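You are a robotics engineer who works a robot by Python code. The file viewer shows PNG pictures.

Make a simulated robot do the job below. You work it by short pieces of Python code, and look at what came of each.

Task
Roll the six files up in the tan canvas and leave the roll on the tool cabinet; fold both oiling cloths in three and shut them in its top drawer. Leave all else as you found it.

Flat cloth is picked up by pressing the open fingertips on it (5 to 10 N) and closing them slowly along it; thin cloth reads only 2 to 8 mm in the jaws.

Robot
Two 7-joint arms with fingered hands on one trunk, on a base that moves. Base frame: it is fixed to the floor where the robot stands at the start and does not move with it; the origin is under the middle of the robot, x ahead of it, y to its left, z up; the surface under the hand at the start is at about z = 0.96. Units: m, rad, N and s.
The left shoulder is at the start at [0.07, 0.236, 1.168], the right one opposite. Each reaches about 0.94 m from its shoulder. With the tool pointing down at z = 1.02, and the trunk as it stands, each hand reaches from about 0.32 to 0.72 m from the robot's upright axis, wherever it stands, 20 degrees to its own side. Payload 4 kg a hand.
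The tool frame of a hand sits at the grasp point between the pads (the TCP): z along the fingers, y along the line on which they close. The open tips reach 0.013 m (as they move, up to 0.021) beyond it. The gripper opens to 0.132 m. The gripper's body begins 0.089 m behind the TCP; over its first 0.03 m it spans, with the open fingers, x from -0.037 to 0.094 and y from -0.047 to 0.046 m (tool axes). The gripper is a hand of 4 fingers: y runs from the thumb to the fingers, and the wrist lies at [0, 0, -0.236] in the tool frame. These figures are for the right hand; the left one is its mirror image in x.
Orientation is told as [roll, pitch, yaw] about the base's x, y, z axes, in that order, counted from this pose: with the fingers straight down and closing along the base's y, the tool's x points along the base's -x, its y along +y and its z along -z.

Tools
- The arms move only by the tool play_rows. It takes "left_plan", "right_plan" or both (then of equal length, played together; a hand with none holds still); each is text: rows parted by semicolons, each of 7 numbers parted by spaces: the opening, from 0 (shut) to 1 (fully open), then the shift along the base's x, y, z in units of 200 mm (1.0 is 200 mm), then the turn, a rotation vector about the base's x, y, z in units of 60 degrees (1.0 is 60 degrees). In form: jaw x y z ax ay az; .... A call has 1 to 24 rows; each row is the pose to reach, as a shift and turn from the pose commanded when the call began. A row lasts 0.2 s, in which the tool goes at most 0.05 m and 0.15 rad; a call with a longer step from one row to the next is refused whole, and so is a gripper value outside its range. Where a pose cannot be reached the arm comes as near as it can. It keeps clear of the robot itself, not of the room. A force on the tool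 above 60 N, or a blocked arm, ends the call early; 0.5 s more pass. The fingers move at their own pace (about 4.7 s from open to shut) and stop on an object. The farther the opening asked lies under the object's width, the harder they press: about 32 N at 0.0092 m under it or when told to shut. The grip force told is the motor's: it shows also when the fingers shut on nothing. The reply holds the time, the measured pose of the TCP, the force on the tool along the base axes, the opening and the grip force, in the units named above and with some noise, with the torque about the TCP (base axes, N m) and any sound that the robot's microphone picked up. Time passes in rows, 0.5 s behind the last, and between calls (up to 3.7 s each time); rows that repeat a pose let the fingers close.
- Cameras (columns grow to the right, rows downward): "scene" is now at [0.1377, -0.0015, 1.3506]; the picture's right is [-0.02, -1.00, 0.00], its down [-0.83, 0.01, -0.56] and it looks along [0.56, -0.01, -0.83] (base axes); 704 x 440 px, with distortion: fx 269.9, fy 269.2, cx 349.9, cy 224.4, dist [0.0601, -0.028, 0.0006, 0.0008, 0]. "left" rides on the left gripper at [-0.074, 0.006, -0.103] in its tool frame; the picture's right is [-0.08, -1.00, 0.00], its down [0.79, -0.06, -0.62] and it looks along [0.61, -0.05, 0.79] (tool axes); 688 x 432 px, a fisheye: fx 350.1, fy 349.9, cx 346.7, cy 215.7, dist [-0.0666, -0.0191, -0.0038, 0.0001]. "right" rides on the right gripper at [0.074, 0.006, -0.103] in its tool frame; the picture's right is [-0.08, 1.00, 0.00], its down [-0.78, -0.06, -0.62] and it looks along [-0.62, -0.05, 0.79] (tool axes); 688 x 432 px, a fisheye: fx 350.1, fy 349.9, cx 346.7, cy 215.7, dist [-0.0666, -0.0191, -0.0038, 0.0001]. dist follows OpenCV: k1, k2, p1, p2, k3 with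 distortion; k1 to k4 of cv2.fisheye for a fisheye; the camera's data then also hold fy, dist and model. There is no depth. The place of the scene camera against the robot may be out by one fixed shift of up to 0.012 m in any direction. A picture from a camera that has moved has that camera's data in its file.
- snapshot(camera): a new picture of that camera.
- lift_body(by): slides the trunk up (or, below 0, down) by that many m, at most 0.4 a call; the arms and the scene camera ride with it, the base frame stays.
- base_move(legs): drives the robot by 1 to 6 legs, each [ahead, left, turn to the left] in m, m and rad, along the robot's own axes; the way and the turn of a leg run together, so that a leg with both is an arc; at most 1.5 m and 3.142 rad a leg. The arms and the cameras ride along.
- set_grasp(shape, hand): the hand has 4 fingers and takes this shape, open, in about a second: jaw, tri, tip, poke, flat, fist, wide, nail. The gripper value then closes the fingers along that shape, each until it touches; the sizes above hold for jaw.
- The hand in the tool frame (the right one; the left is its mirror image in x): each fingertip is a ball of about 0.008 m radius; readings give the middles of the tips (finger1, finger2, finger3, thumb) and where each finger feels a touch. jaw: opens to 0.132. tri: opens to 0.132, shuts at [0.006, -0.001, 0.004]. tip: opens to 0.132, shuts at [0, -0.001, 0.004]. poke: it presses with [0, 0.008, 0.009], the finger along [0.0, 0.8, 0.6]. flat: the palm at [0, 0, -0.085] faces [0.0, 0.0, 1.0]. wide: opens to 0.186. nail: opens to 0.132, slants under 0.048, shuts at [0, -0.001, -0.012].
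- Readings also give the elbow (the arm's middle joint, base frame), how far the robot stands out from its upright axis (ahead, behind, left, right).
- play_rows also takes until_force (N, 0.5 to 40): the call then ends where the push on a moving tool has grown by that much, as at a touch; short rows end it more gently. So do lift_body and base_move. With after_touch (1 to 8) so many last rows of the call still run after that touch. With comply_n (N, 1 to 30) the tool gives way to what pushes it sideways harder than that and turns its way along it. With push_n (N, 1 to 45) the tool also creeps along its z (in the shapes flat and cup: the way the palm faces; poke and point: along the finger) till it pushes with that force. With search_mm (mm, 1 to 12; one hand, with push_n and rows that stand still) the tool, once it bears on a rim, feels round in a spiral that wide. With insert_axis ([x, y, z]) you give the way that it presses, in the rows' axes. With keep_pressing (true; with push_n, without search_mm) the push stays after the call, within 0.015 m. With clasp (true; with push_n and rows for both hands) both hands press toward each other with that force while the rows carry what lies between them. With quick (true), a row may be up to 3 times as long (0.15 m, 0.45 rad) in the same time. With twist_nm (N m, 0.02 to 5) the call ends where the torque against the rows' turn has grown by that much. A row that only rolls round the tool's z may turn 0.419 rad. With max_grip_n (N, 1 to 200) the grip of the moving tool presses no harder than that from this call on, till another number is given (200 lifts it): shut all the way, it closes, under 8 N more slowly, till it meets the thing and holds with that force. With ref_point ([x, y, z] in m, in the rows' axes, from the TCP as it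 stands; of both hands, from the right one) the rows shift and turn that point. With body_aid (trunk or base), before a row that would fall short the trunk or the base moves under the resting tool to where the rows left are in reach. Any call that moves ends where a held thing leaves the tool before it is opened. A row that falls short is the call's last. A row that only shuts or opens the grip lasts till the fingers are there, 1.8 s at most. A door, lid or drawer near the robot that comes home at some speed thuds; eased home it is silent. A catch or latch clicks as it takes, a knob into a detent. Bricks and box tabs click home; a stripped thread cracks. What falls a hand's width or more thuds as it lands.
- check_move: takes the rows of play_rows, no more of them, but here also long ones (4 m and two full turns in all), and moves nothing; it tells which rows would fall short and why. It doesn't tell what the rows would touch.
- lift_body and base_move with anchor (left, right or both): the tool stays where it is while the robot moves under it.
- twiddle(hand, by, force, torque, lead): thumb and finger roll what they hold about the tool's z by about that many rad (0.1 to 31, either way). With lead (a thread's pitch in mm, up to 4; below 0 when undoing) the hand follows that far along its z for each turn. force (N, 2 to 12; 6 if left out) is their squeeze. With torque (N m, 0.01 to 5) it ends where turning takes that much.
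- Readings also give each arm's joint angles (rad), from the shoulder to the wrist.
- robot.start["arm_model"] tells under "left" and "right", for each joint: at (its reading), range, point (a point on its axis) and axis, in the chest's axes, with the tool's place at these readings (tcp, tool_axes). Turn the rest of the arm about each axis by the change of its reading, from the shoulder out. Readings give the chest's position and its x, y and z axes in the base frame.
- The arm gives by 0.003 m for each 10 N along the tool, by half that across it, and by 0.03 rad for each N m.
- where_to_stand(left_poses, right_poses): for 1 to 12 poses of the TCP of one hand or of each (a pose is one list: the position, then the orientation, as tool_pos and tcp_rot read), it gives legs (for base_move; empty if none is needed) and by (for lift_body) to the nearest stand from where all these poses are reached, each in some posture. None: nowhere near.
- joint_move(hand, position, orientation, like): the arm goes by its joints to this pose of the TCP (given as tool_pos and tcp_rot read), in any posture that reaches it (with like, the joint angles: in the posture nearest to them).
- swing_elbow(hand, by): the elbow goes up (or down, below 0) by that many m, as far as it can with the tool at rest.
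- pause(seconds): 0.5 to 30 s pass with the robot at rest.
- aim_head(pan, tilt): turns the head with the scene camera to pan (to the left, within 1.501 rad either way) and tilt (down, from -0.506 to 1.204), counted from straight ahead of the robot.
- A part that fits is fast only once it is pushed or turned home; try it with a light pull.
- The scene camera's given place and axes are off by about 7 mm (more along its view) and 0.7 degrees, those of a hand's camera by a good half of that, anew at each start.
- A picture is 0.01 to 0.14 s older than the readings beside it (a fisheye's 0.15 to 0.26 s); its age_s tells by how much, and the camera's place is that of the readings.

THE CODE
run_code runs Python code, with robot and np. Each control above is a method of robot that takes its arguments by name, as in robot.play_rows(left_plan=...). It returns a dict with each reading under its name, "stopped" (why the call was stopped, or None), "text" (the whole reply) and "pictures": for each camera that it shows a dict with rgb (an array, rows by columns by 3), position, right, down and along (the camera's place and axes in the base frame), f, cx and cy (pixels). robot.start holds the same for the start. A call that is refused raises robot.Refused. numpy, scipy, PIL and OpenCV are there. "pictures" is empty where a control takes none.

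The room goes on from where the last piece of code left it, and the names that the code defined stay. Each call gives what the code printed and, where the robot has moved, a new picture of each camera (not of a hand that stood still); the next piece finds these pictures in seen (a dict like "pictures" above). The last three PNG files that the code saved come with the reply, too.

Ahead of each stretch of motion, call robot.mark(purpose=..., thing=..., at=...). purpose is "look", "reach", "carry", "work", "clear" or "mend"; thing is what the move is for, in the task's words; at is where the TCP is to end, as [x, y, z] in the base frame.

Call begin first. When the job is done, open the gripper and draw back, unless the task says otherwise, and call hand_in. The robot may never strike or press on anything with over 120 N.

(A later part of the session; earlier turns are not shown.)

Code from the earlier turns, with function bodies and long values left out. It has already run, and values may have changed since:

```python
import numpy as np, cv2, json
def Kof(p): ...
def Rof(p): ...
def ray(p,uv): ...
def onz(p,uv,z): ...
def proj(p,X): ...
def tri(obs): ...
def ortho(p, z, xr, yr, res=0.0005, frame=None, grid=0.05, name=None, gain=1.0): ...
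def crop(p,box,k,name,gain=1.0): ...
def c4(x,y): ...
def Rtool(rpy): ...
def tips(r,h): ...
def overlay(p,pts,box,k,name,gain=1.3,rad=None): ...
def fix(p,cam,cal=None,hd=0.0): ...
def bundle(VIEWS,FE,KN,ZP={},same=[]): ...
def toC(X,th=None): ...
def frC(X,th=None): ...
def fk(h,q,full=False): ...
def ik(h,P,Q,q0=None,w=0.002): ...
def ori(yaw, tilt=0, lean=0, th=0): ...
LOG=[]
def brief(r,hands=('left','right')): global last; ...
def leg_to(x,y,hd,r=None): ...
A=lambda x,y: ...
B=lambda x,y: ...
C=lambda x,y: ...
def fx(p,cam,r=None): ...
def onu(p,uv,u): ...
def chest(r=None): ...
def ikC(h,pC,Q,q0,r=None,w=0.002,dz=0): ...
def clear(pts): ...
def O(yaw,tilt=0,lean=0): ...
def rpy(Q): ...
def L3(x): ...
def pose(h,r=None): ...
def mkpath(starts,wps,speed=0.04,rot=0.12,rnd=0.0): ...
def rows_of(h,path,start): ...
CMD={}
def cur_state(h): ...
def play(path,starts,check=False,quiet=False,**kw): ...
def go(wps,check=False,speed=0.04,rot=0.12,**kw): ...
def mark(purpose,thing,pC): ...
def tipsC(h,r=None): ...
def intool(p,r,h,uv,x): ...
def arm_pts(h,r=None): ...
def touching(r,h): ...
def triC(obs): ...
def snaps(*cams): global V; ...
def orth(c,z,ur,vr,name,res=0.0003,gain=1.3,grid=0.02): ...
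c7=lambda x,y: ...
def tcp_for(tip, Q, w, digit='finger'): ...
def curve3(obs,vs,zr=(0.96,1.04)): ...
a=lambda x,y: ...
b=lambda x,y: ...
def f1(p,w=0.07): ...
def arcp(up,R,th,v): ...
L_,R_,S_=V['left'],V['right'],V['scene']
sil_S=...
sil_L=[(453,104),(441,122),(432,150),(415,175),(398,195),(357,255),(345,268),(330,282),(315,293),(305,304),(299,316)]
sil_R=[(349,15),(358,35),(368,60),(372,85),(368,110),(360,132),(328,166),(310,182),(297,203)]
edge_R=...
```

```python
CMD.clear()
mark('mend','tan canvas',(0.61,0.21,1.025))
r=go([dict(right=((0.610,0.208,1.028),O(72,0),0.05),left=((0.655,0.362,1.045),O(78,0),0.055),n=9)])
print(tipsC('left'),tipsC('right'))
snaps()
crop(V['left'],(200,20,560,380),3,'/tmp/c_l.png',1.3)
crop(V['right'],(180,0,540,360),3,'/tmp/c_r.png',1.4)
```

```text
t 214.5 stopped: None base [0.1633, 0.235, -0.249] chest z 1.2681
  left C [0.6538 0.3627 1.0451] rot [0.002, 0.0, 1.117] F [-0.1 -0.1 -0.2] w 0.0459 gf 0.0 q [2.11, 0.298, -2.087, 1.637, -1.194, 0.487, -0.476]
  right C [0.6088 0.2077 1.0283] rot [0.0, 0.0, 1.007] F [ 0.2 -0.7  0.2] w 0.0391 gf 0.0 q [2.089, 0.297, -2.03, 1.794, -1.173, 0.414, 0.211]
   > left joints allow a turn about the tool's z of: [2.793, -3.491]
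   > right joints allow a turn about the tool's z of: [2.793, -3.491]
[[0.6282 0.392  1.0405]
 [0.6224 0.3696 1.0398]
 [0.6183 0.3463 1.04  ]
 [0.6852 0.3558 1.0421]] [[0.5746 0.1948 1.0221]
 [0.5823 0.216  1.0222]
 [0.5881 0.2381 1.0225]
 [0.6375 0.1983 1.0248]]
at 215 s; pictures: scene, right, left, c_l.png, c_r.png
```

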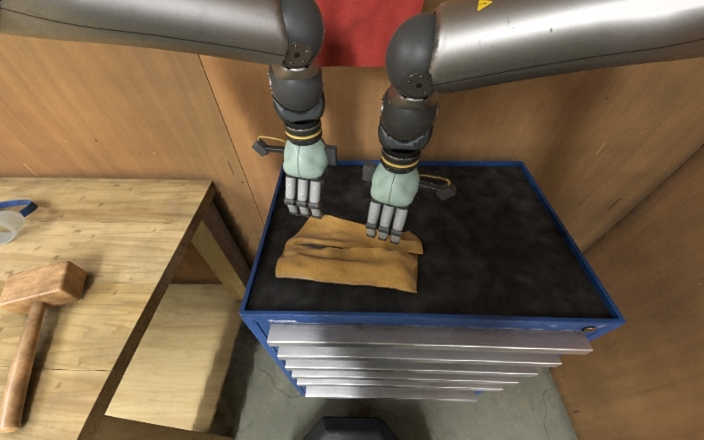

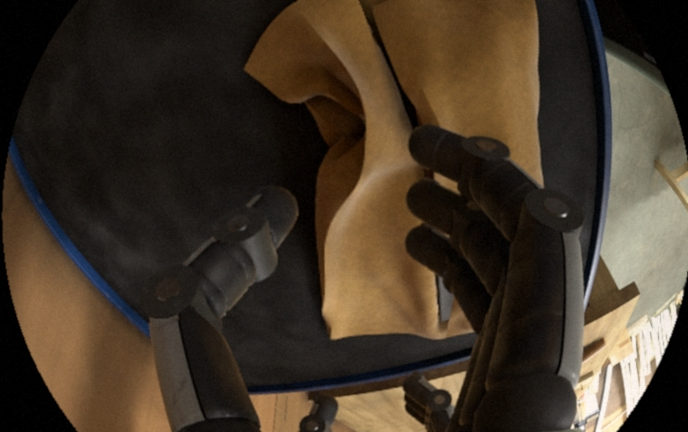

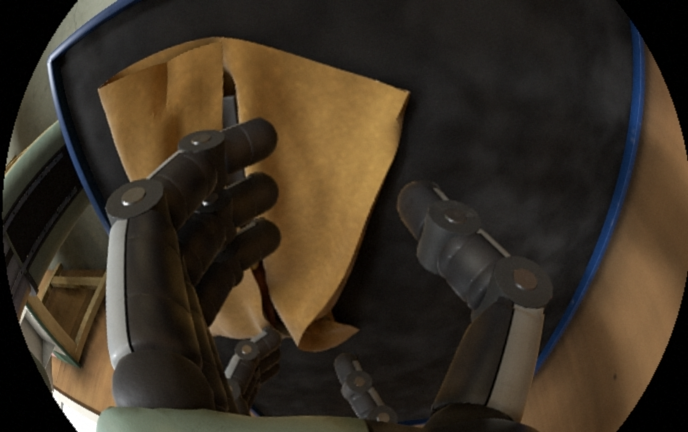

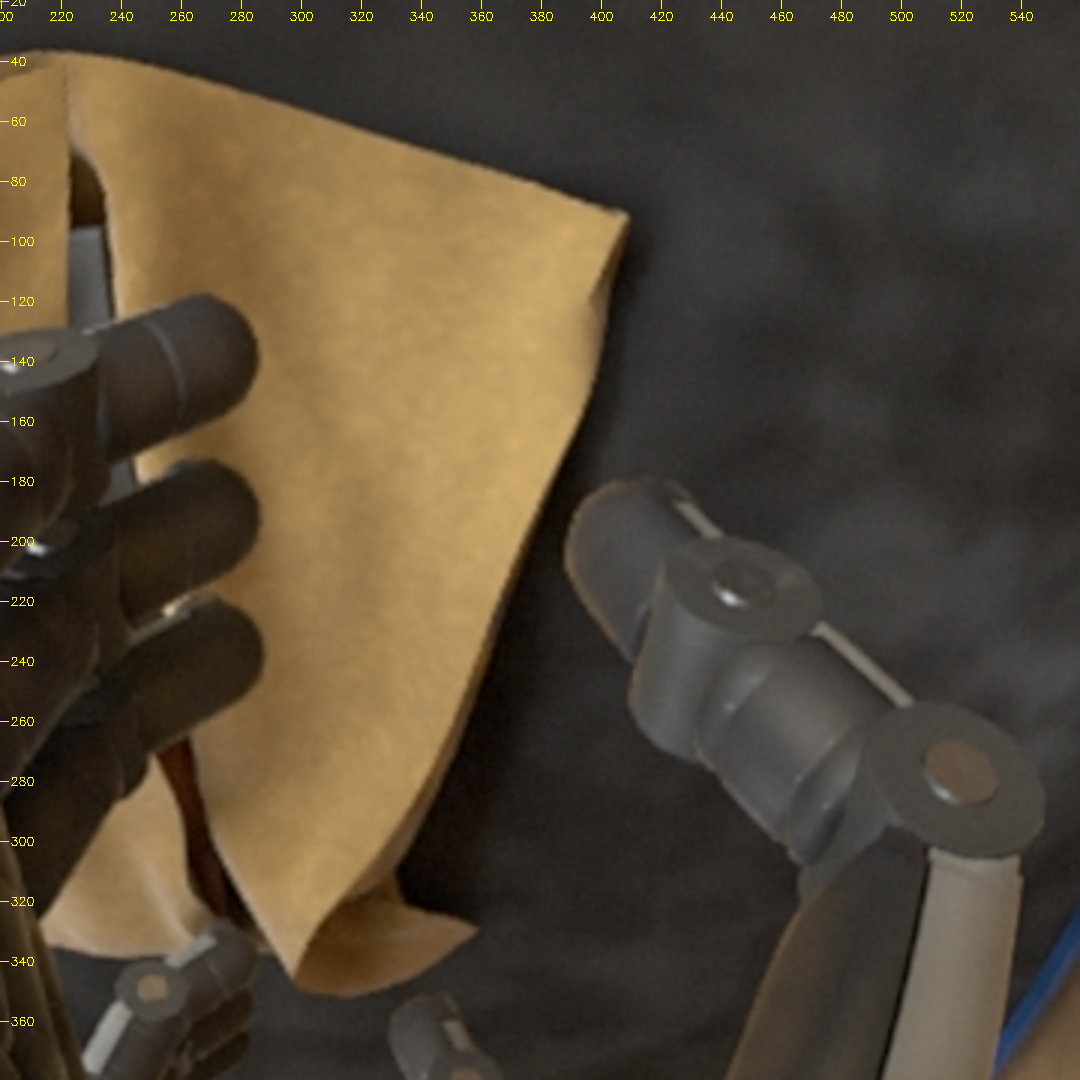

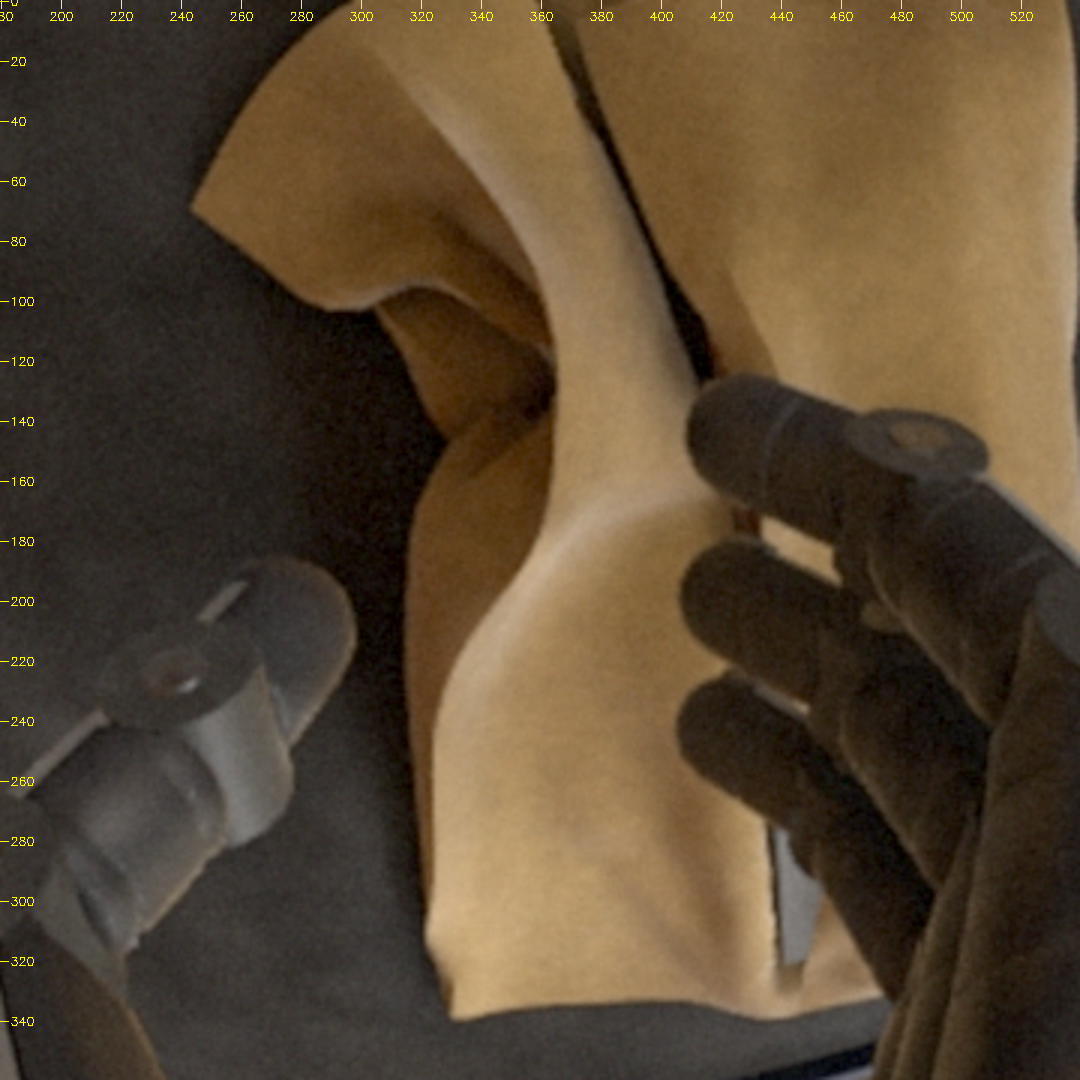

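```python
Q=O(85,0)
mark('mend','tan canvas',(0.598,0.197,0.987))
r=go([dict(right=((0.601,0.199,1.008),Q,0.048),n=2),
      dict(right=((0.600,0.198,0.997),Q,0.044),n=2),
      dict(right=((0.599,0.198,0.993),Q,0.026),n=4),
      dict(right=((0.598,0.198,0.987),Q,0.008),n=4),
      dict(right=(None,None,0.0),n=3,jump=True)],max_grip_n=12)
print(tipsC('right'), r['right_fingertips'])
snaps()
crop(V['right'],(180,0,540,360),3,'/tmp/c_r.png',1.4)
crop(V['left'],(200,220,400,400),5,'/tmp/c_l.png',1.4)
```

```text
t 218.6 stopped: None base [0.1633, 0.235, -0.249] chest z 1.2679
  right C [0.5972 0.1978 0.9875] rot [0.002, 0.0, 1.232] F [ 0.1 -0.6  0.1] w 0.0053 gf 12.2 q [2.051, 0.309, -2.096, 1.855, -1.094, 0.337, 0.024]
   > left_mean force: [0.02, -0.07, 0.04]
   > right_mean force: [0.04, -0.64, 0.27]
   > right joints allow a turn about the tool's z of: [2.967, -3.142]
[[0.5914 0.1752 0.9849]
 [0.586  0.1983 0.983 ]
 [0.5952 0.2208 0.9848]
 [0.6025 0.1978 0.9875]] [[0.0231, 0.0038, 0.0026], [0.0005, 0.0112, 0.0045], [-0.0227, 0.004, 0.0027], [-0.0004, -0.0053, 0.0]]
at 219 s; pictures: scene, right, c_r.png, c_l.png
```

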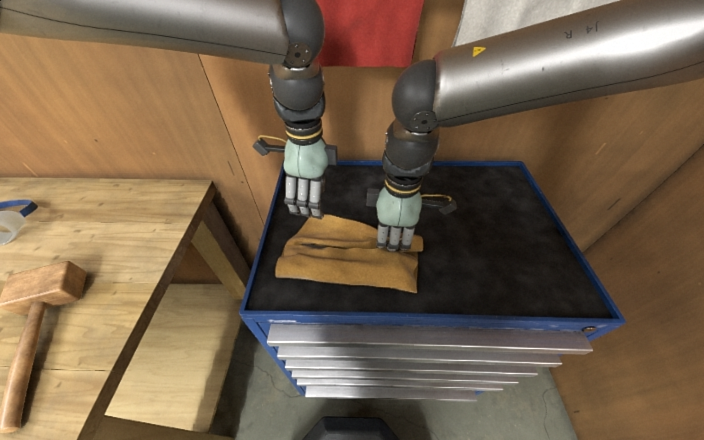

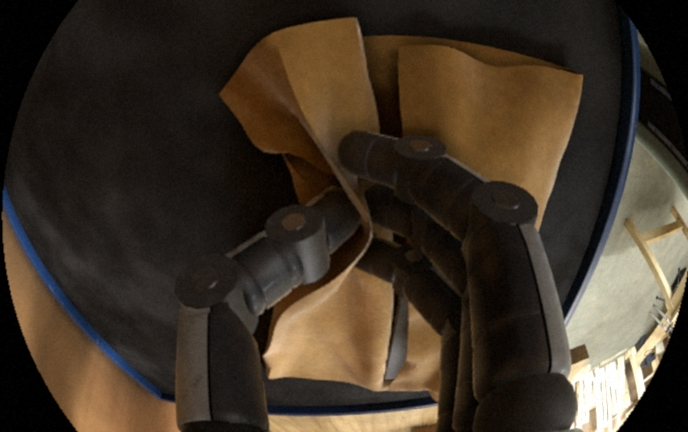

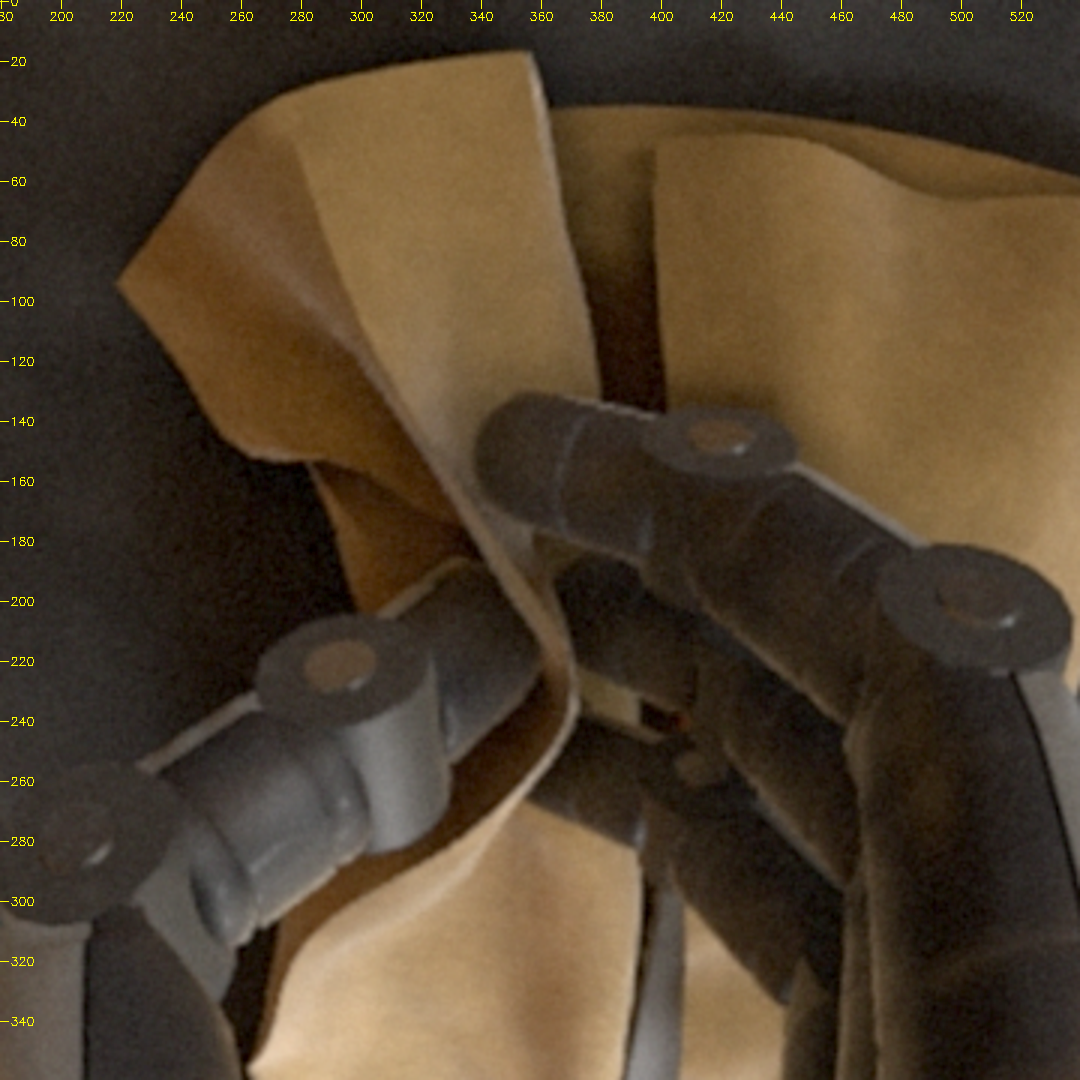

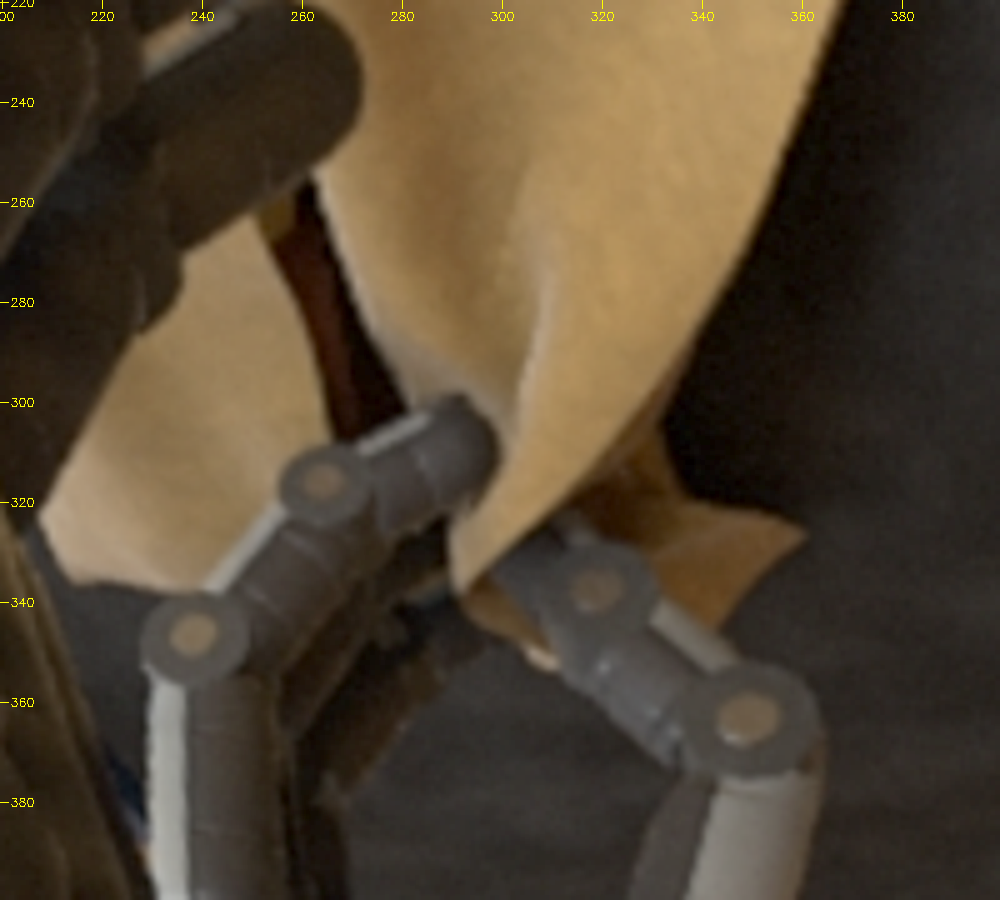

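```python
mark('mend','tan canvas',(0.632,0.205,1.04))
r=go([dict(right=((0.612,0.2,1.008),O(86,0),0.0),n=3),dict(right=((0.632,0.205,1.04),O(88,0),0.0),left=((0.655,0.366,1.06),O(80,0),0.055),n=4)])
print(r['right_fingertips'])
snaps()
crop(V['right'],(180,0,540,400),3,'/tmp/c_r.png',1.4)
crop(V['left'],(160,20,520,400),3,'/tmp/c_l.png',1.3)
crop(V['scene'],(265,175,435,305),6,'/tmp/c_s.png',1.2)
```

```text
t 220.6 stopped: None base [0.1633, 0.235, -0.249] chest z 1.2679
  left C [0.654  0.3658 1.0604] rot [-0.005, -0.002, 1.146] F [0.3 0.1 0. ] w 0.0542 gf 0.0 q [2.133, 0.309, -2.075, 1.641, -1.216, 0.503, -0.461]
  right C [0.631  0.2054 1.0405] rot [0.004, -0.002, 1.288] F [-0.1 -0.4  0. ] w 0.0 gf 12.0 q [2.124, 0.265, -2.079, 1.709, -1.15, 0.48, -0.129]
   > left joints allow a turn about the tool's z of: [2.793, -3.491]
   > right joints allow a turn about the tool's z of: [3.142, -3.142]
[[0.0227, 0.0009, 0.0024], [-0.0003, 0.0116, 0.0059], [-0.0226, 0.0011, 0.0035], [-0.0004, -0.0054, 0.0002]]
at 221 s; pictures: scene, right, left, c_r.png, c_l.png, c_s.png
```

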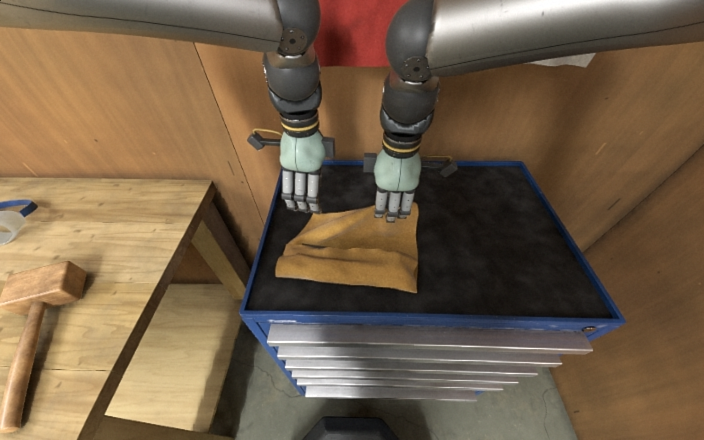

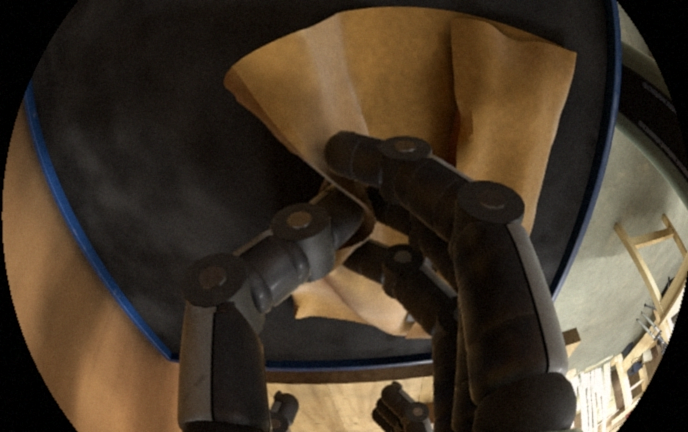

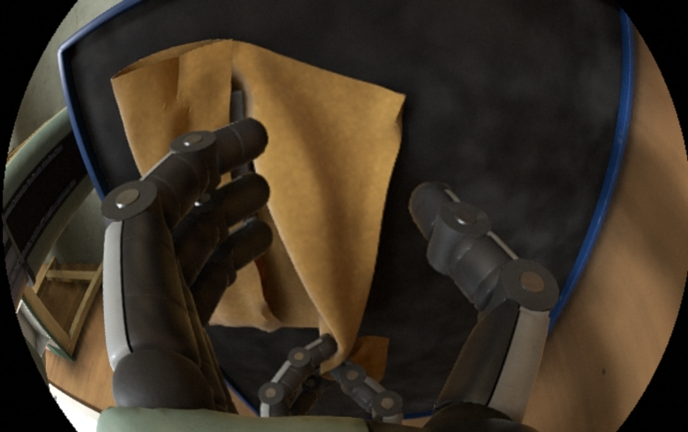

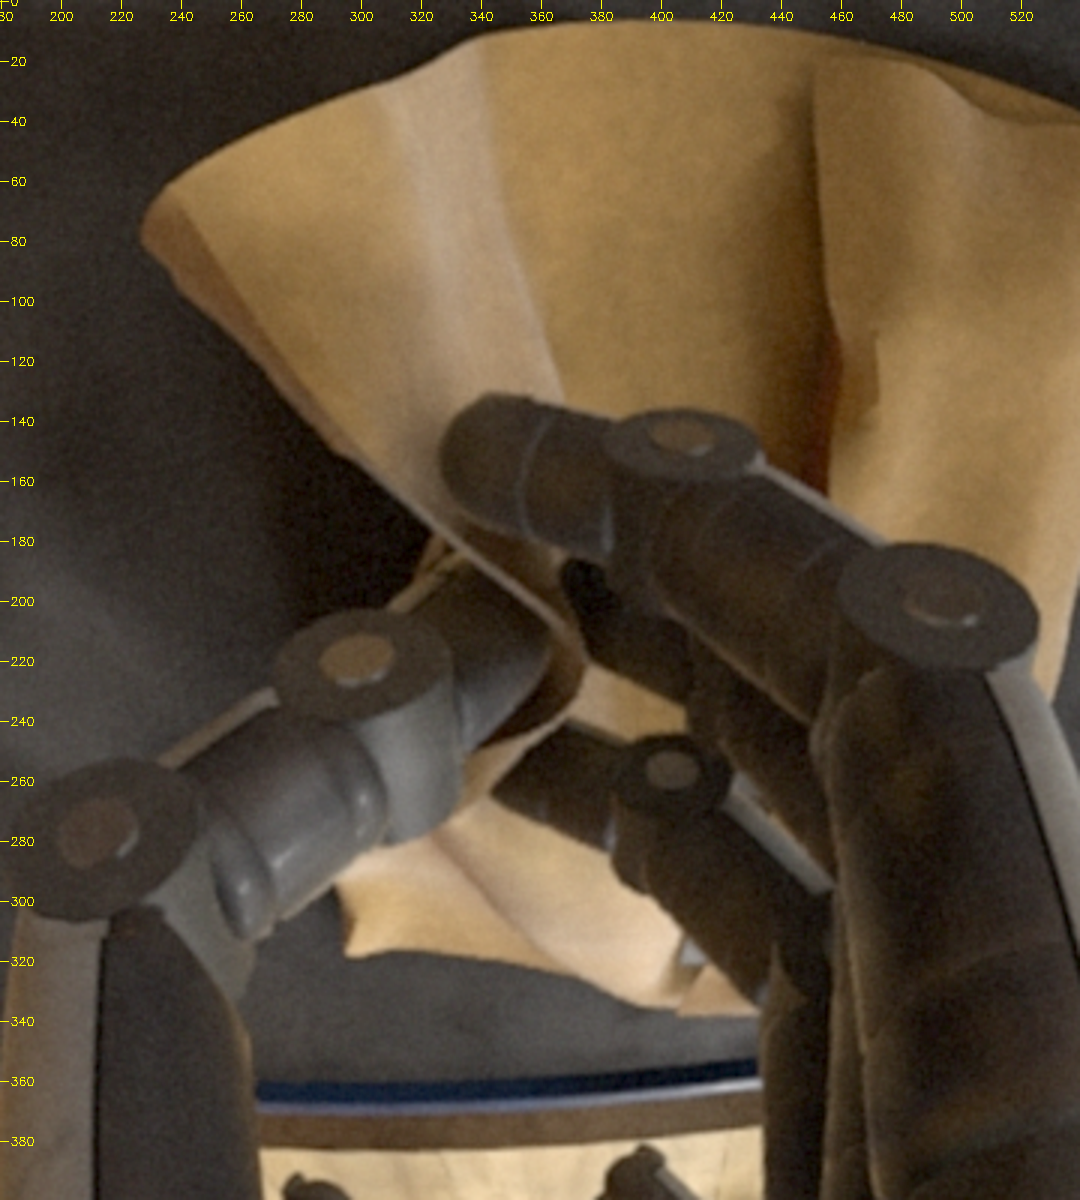

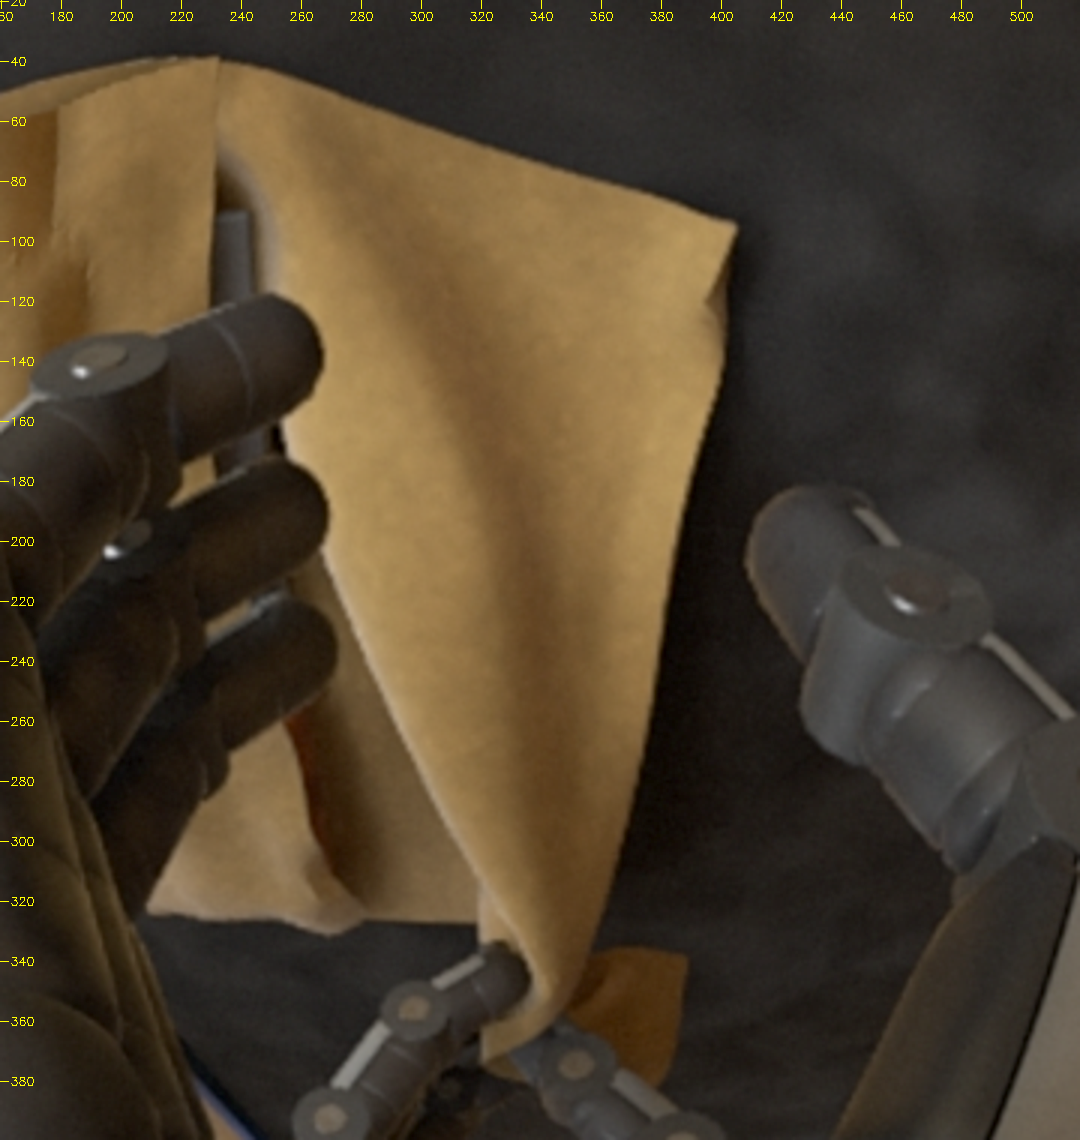

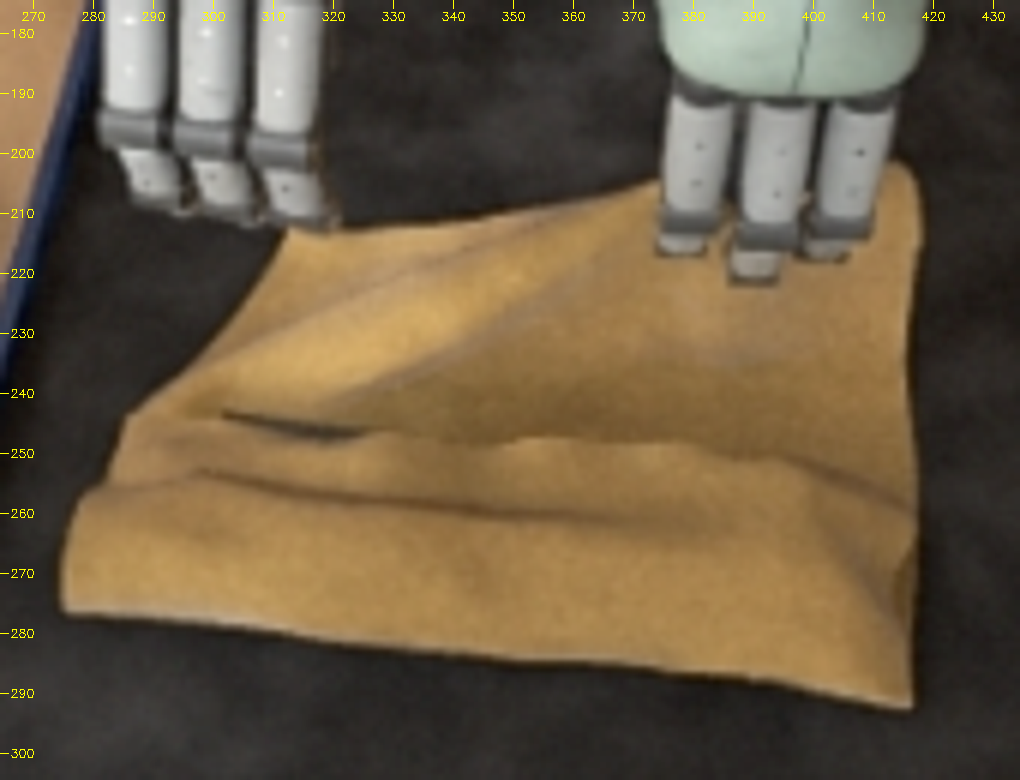

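```python
L_,R_,S_=V['left'],V['right'],V['scene']
sil_S=[(312.5,212),(320,213),(330,212.8),(340,211.5),(350,210),(360,208),(370,205.5)]
sil_L=[(405,95),(401,115),(400,145),(392,175),(385,205),(380,240),(375,270),(368,300),(360,325)]
print(curve3([(S_,sil_S),(L_,sil_L)],np.arange(0.25,0.39,0.02),(0.955,1.06)).round(3))
print('corner',triC([(L_,(405,95)),(R_,(295,317)),(S_,(312.5,212))]))
print('notch',triC([(L_,(400,135)),(R_,(291,295))]))
print('right corner',triC([(L_,(388,338)),(R_,(227,78))]))
# near ridge
r_S=[(298,236),(310,231),(325,225),(340,218),(355,212),(365,208)]
r_L=[(255,60),(272,100),(290,150),(305,200),(318,250),(332,300)]
print(curve3([(S_,r_S),(L_,r_L)],np.arange(0.25,0.41,0.02),(0.955,1.06)).round(3))
```

```text
[[0.25  0.657 1.027 0.    2.   ]
 [0.27  0.665 1.011 0.    2.   ]
 [0.29  0.671 0.999 0.    2.   ]
 [0.31  0.676 0.989 0.    2.   ]
 [0.33  0.683 0.977 0.    2.   ]
 [0.35  0.689 0.969 0.    2.   ]
 [0.37  0.692 0.968 0.    2.   ]]
corner (array([0.694 , 0.3748, 0.9662]), [0.0012, 0.0012, 0.0013])
notch (array([0.6908, 0.3456, 0.9632]), [0.0014, 0.0014])
right corner (array([0.6784, 0.1593, 0.9927]), [0.0029, 0.0029])
[[0.25  0.648 1.02  0.022 2.   ]
 [0.27  0.639 1.031 0.    2.   ]
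 [0.29  0.636 1.022 0.    2.   ]
 [0.31  0.633 1.012 0.    2.   ]
 [0.33  0.629 1.002 0.    2.   ]
 [0.35  0.625 0.993 0.    2.   ]
 [0.37  0.62  0.986 0.    2.   ]
 [0.39  0.615 0.979 0.    2.   ]]
at 221 s; pictures: none, as the robot has not moved
```

```python
Q=O(77,0,-8)
mark('mend','tan canvas',(0.66,0.33,0.978))
w=[dict(left=((0.670,0.335,1.015),Q,0.042),right=((0.636,0.200,1.038),O(88,0),0.0),n=3),
   dict(left=((0.674,0.328,0.988),Q,0.04),n=2),
   dict(left=((0.674,0.328,0.978),Q,0.04),n=2),
   dict(left=((0.661,0.331,0.978),Q,0.0),n=8),
   dict(left=(None,None,0.0),n=3)]
r=go(w,max_grip_n=12)
print(tipsC('left'),r['left_fingertips'],r['right_fingertips'])
snaps()
crop(V['right'],(180,160,540,420),3,'/tmp/c_r.png',1.4)
crop(V['left'],(160,20,520,400),3,'/tmp/c_l.png',1.3)
```

```text
t 225.3 stopped: None base [0.1633, 0.235, -0.249] chest z 1.2688
  left C [0.6606 0.3316 0.9786] rot [-0.033, 0.136, 1.096] F [ 0.5  0.1 -0.3] w 0.0 gf 9.0 q [1.955, 0.335, -2.08, 1.634, -1.026, 0.368, -0.471]
  right C [0.6353 0.1997 1.0383] rot [0.002, -0.002, 1.288] F [-0.1 -0.5 -0.1] w 0.0 gf 11.9 q [2.119, 0.274, -2.089, 1.7, -1.148, 0.475, -0.147]
   > left_mean force: [0.43, 0.03, -0.29]
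   > right_mean force: [-0.16, -0.43, 0.0]
   > left joints allow a turn about the tool's z of: [2.793, -3.665]
   > right joints allow a turn about the tool's z of: [3.142, -3.142]
[[0.6659 0.3533 0.9707]
 [0.6534 0.3321 0.9708]
 [0.6533 0.3088 0.9765]
 [0.6681 0.3291 0.9735]] [[-0.0232, -0.0002, 0.0048], [0.0, 0.0074, 0.0076], [0.0233, 0.0022, 0.0052], [0.0, -0.0077, 0.0054]] [[0.023, -0.0005, 0.0028], [-0.0003, 0.0116, 0.0059], [-0.0228, 0.0, 0.0028], [-0.0004, -0.0054, 0.0002]]
at 226 s; pictures: scene, right, left, c_r.png, c_l.png
```

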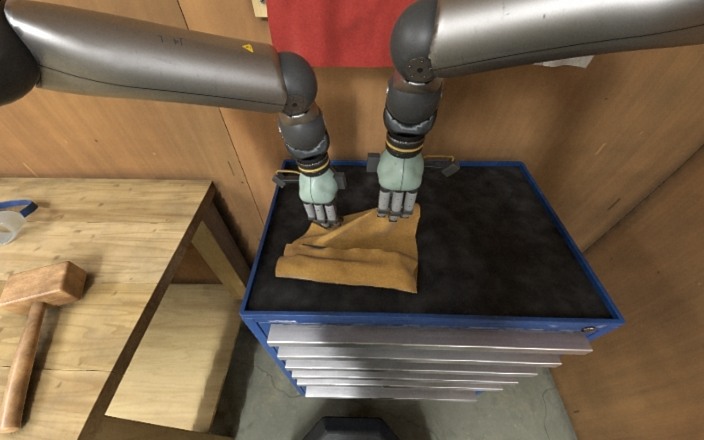

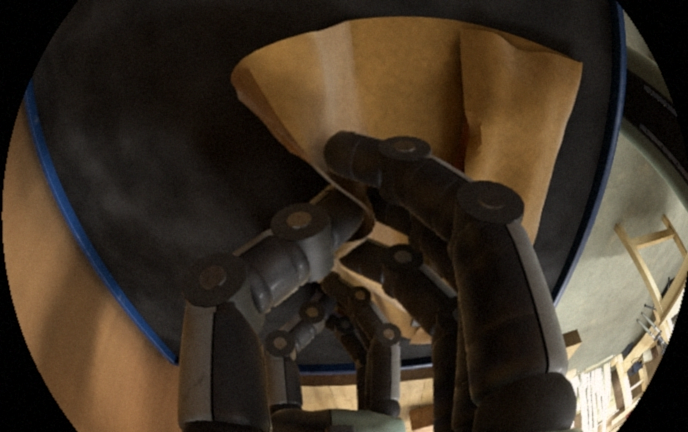

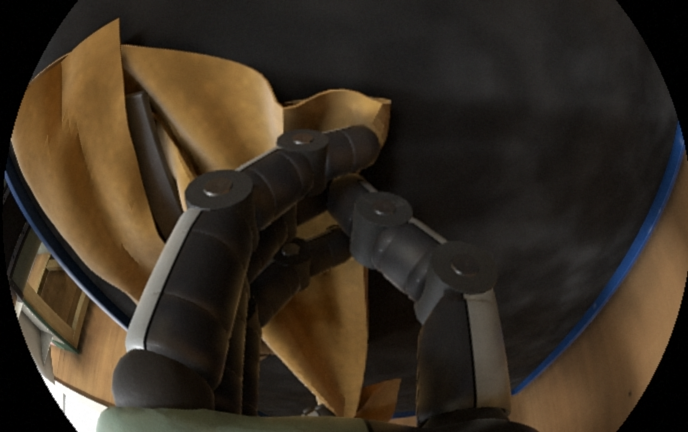

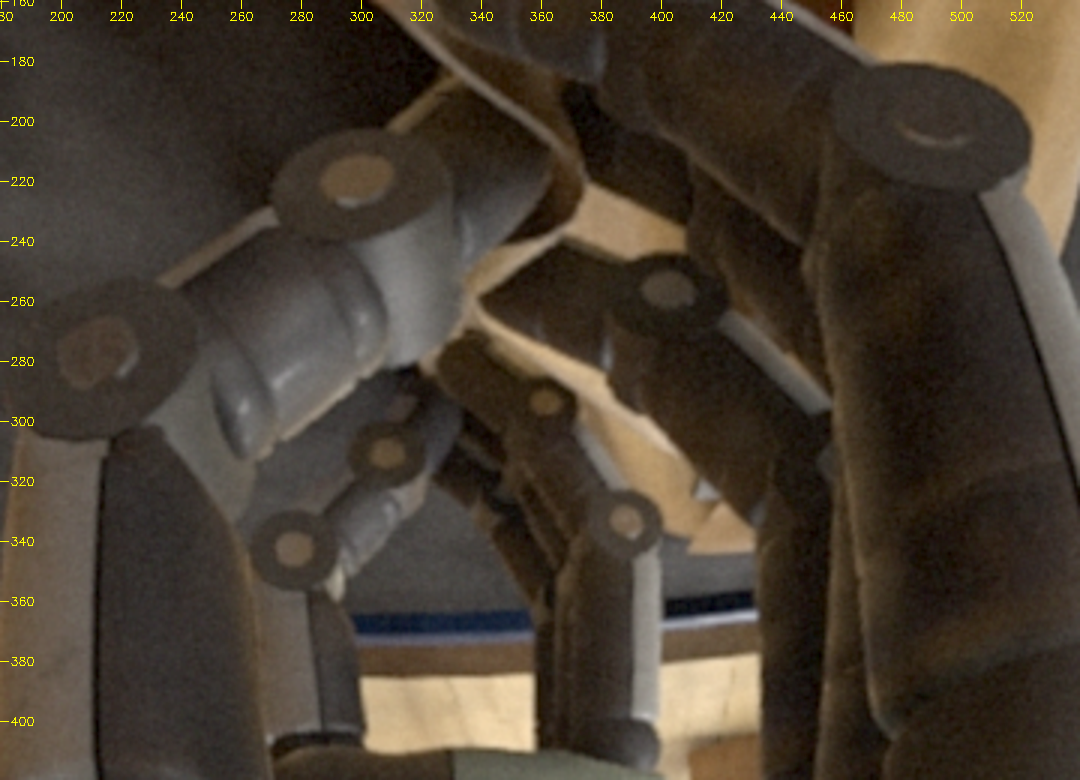

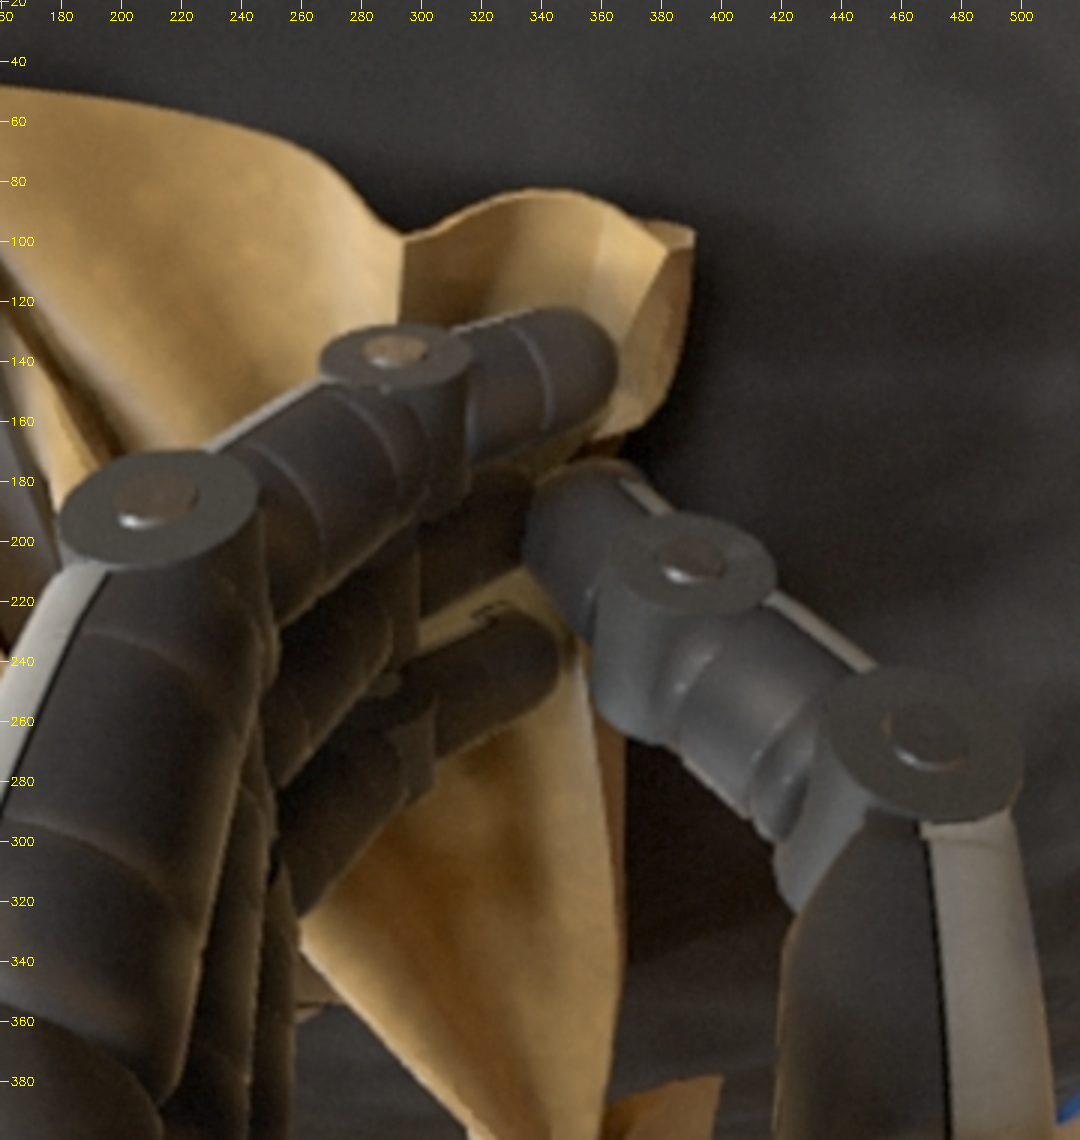

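```python
mark('mend','tan canvas',(0.655,0.345,1.01))
r=go([dict(left=((0.655,0.345,1.01),O(82,0,-5),0.0),n=4)])
print(r['left_fingertips'])
snaps()
crop(V['right'],(180,160,540,420),3,'/tmp/c_r.png',1.4)
crop(V['left'],(160,20,520,400),3,'/tmp/c_l.png',1.3)
crop(V['scene'],(265,175,435,305),6,'/tmp/c_s.png',1.2)
```

```text
t 227.0 stopped: None base [0.1633, 0.235, -0.249] chest z 1.2688
  left C [0.6547 0.3449 1.0102] rot [-0.014, 0.085, 1.18] F [0.4 0.1 0.2] w 0.0 gf 3.1 q [2.016, 0.339, -2.058, 1.655, -1.114, 0.407, -0.393]
   > left joints allow a turn about the tool's z of: [2.793, -3.491]
[[-0.0222, 0.003, 0.005], [-0.0005, 0.0071, 0.0066], [0.0225, 0.0029, 0.0048], [-0.0007, -0.0064, 0.0036]]
at 228 s; pictures: scene, left, c_r.png, c_l.png, c_s.png
```

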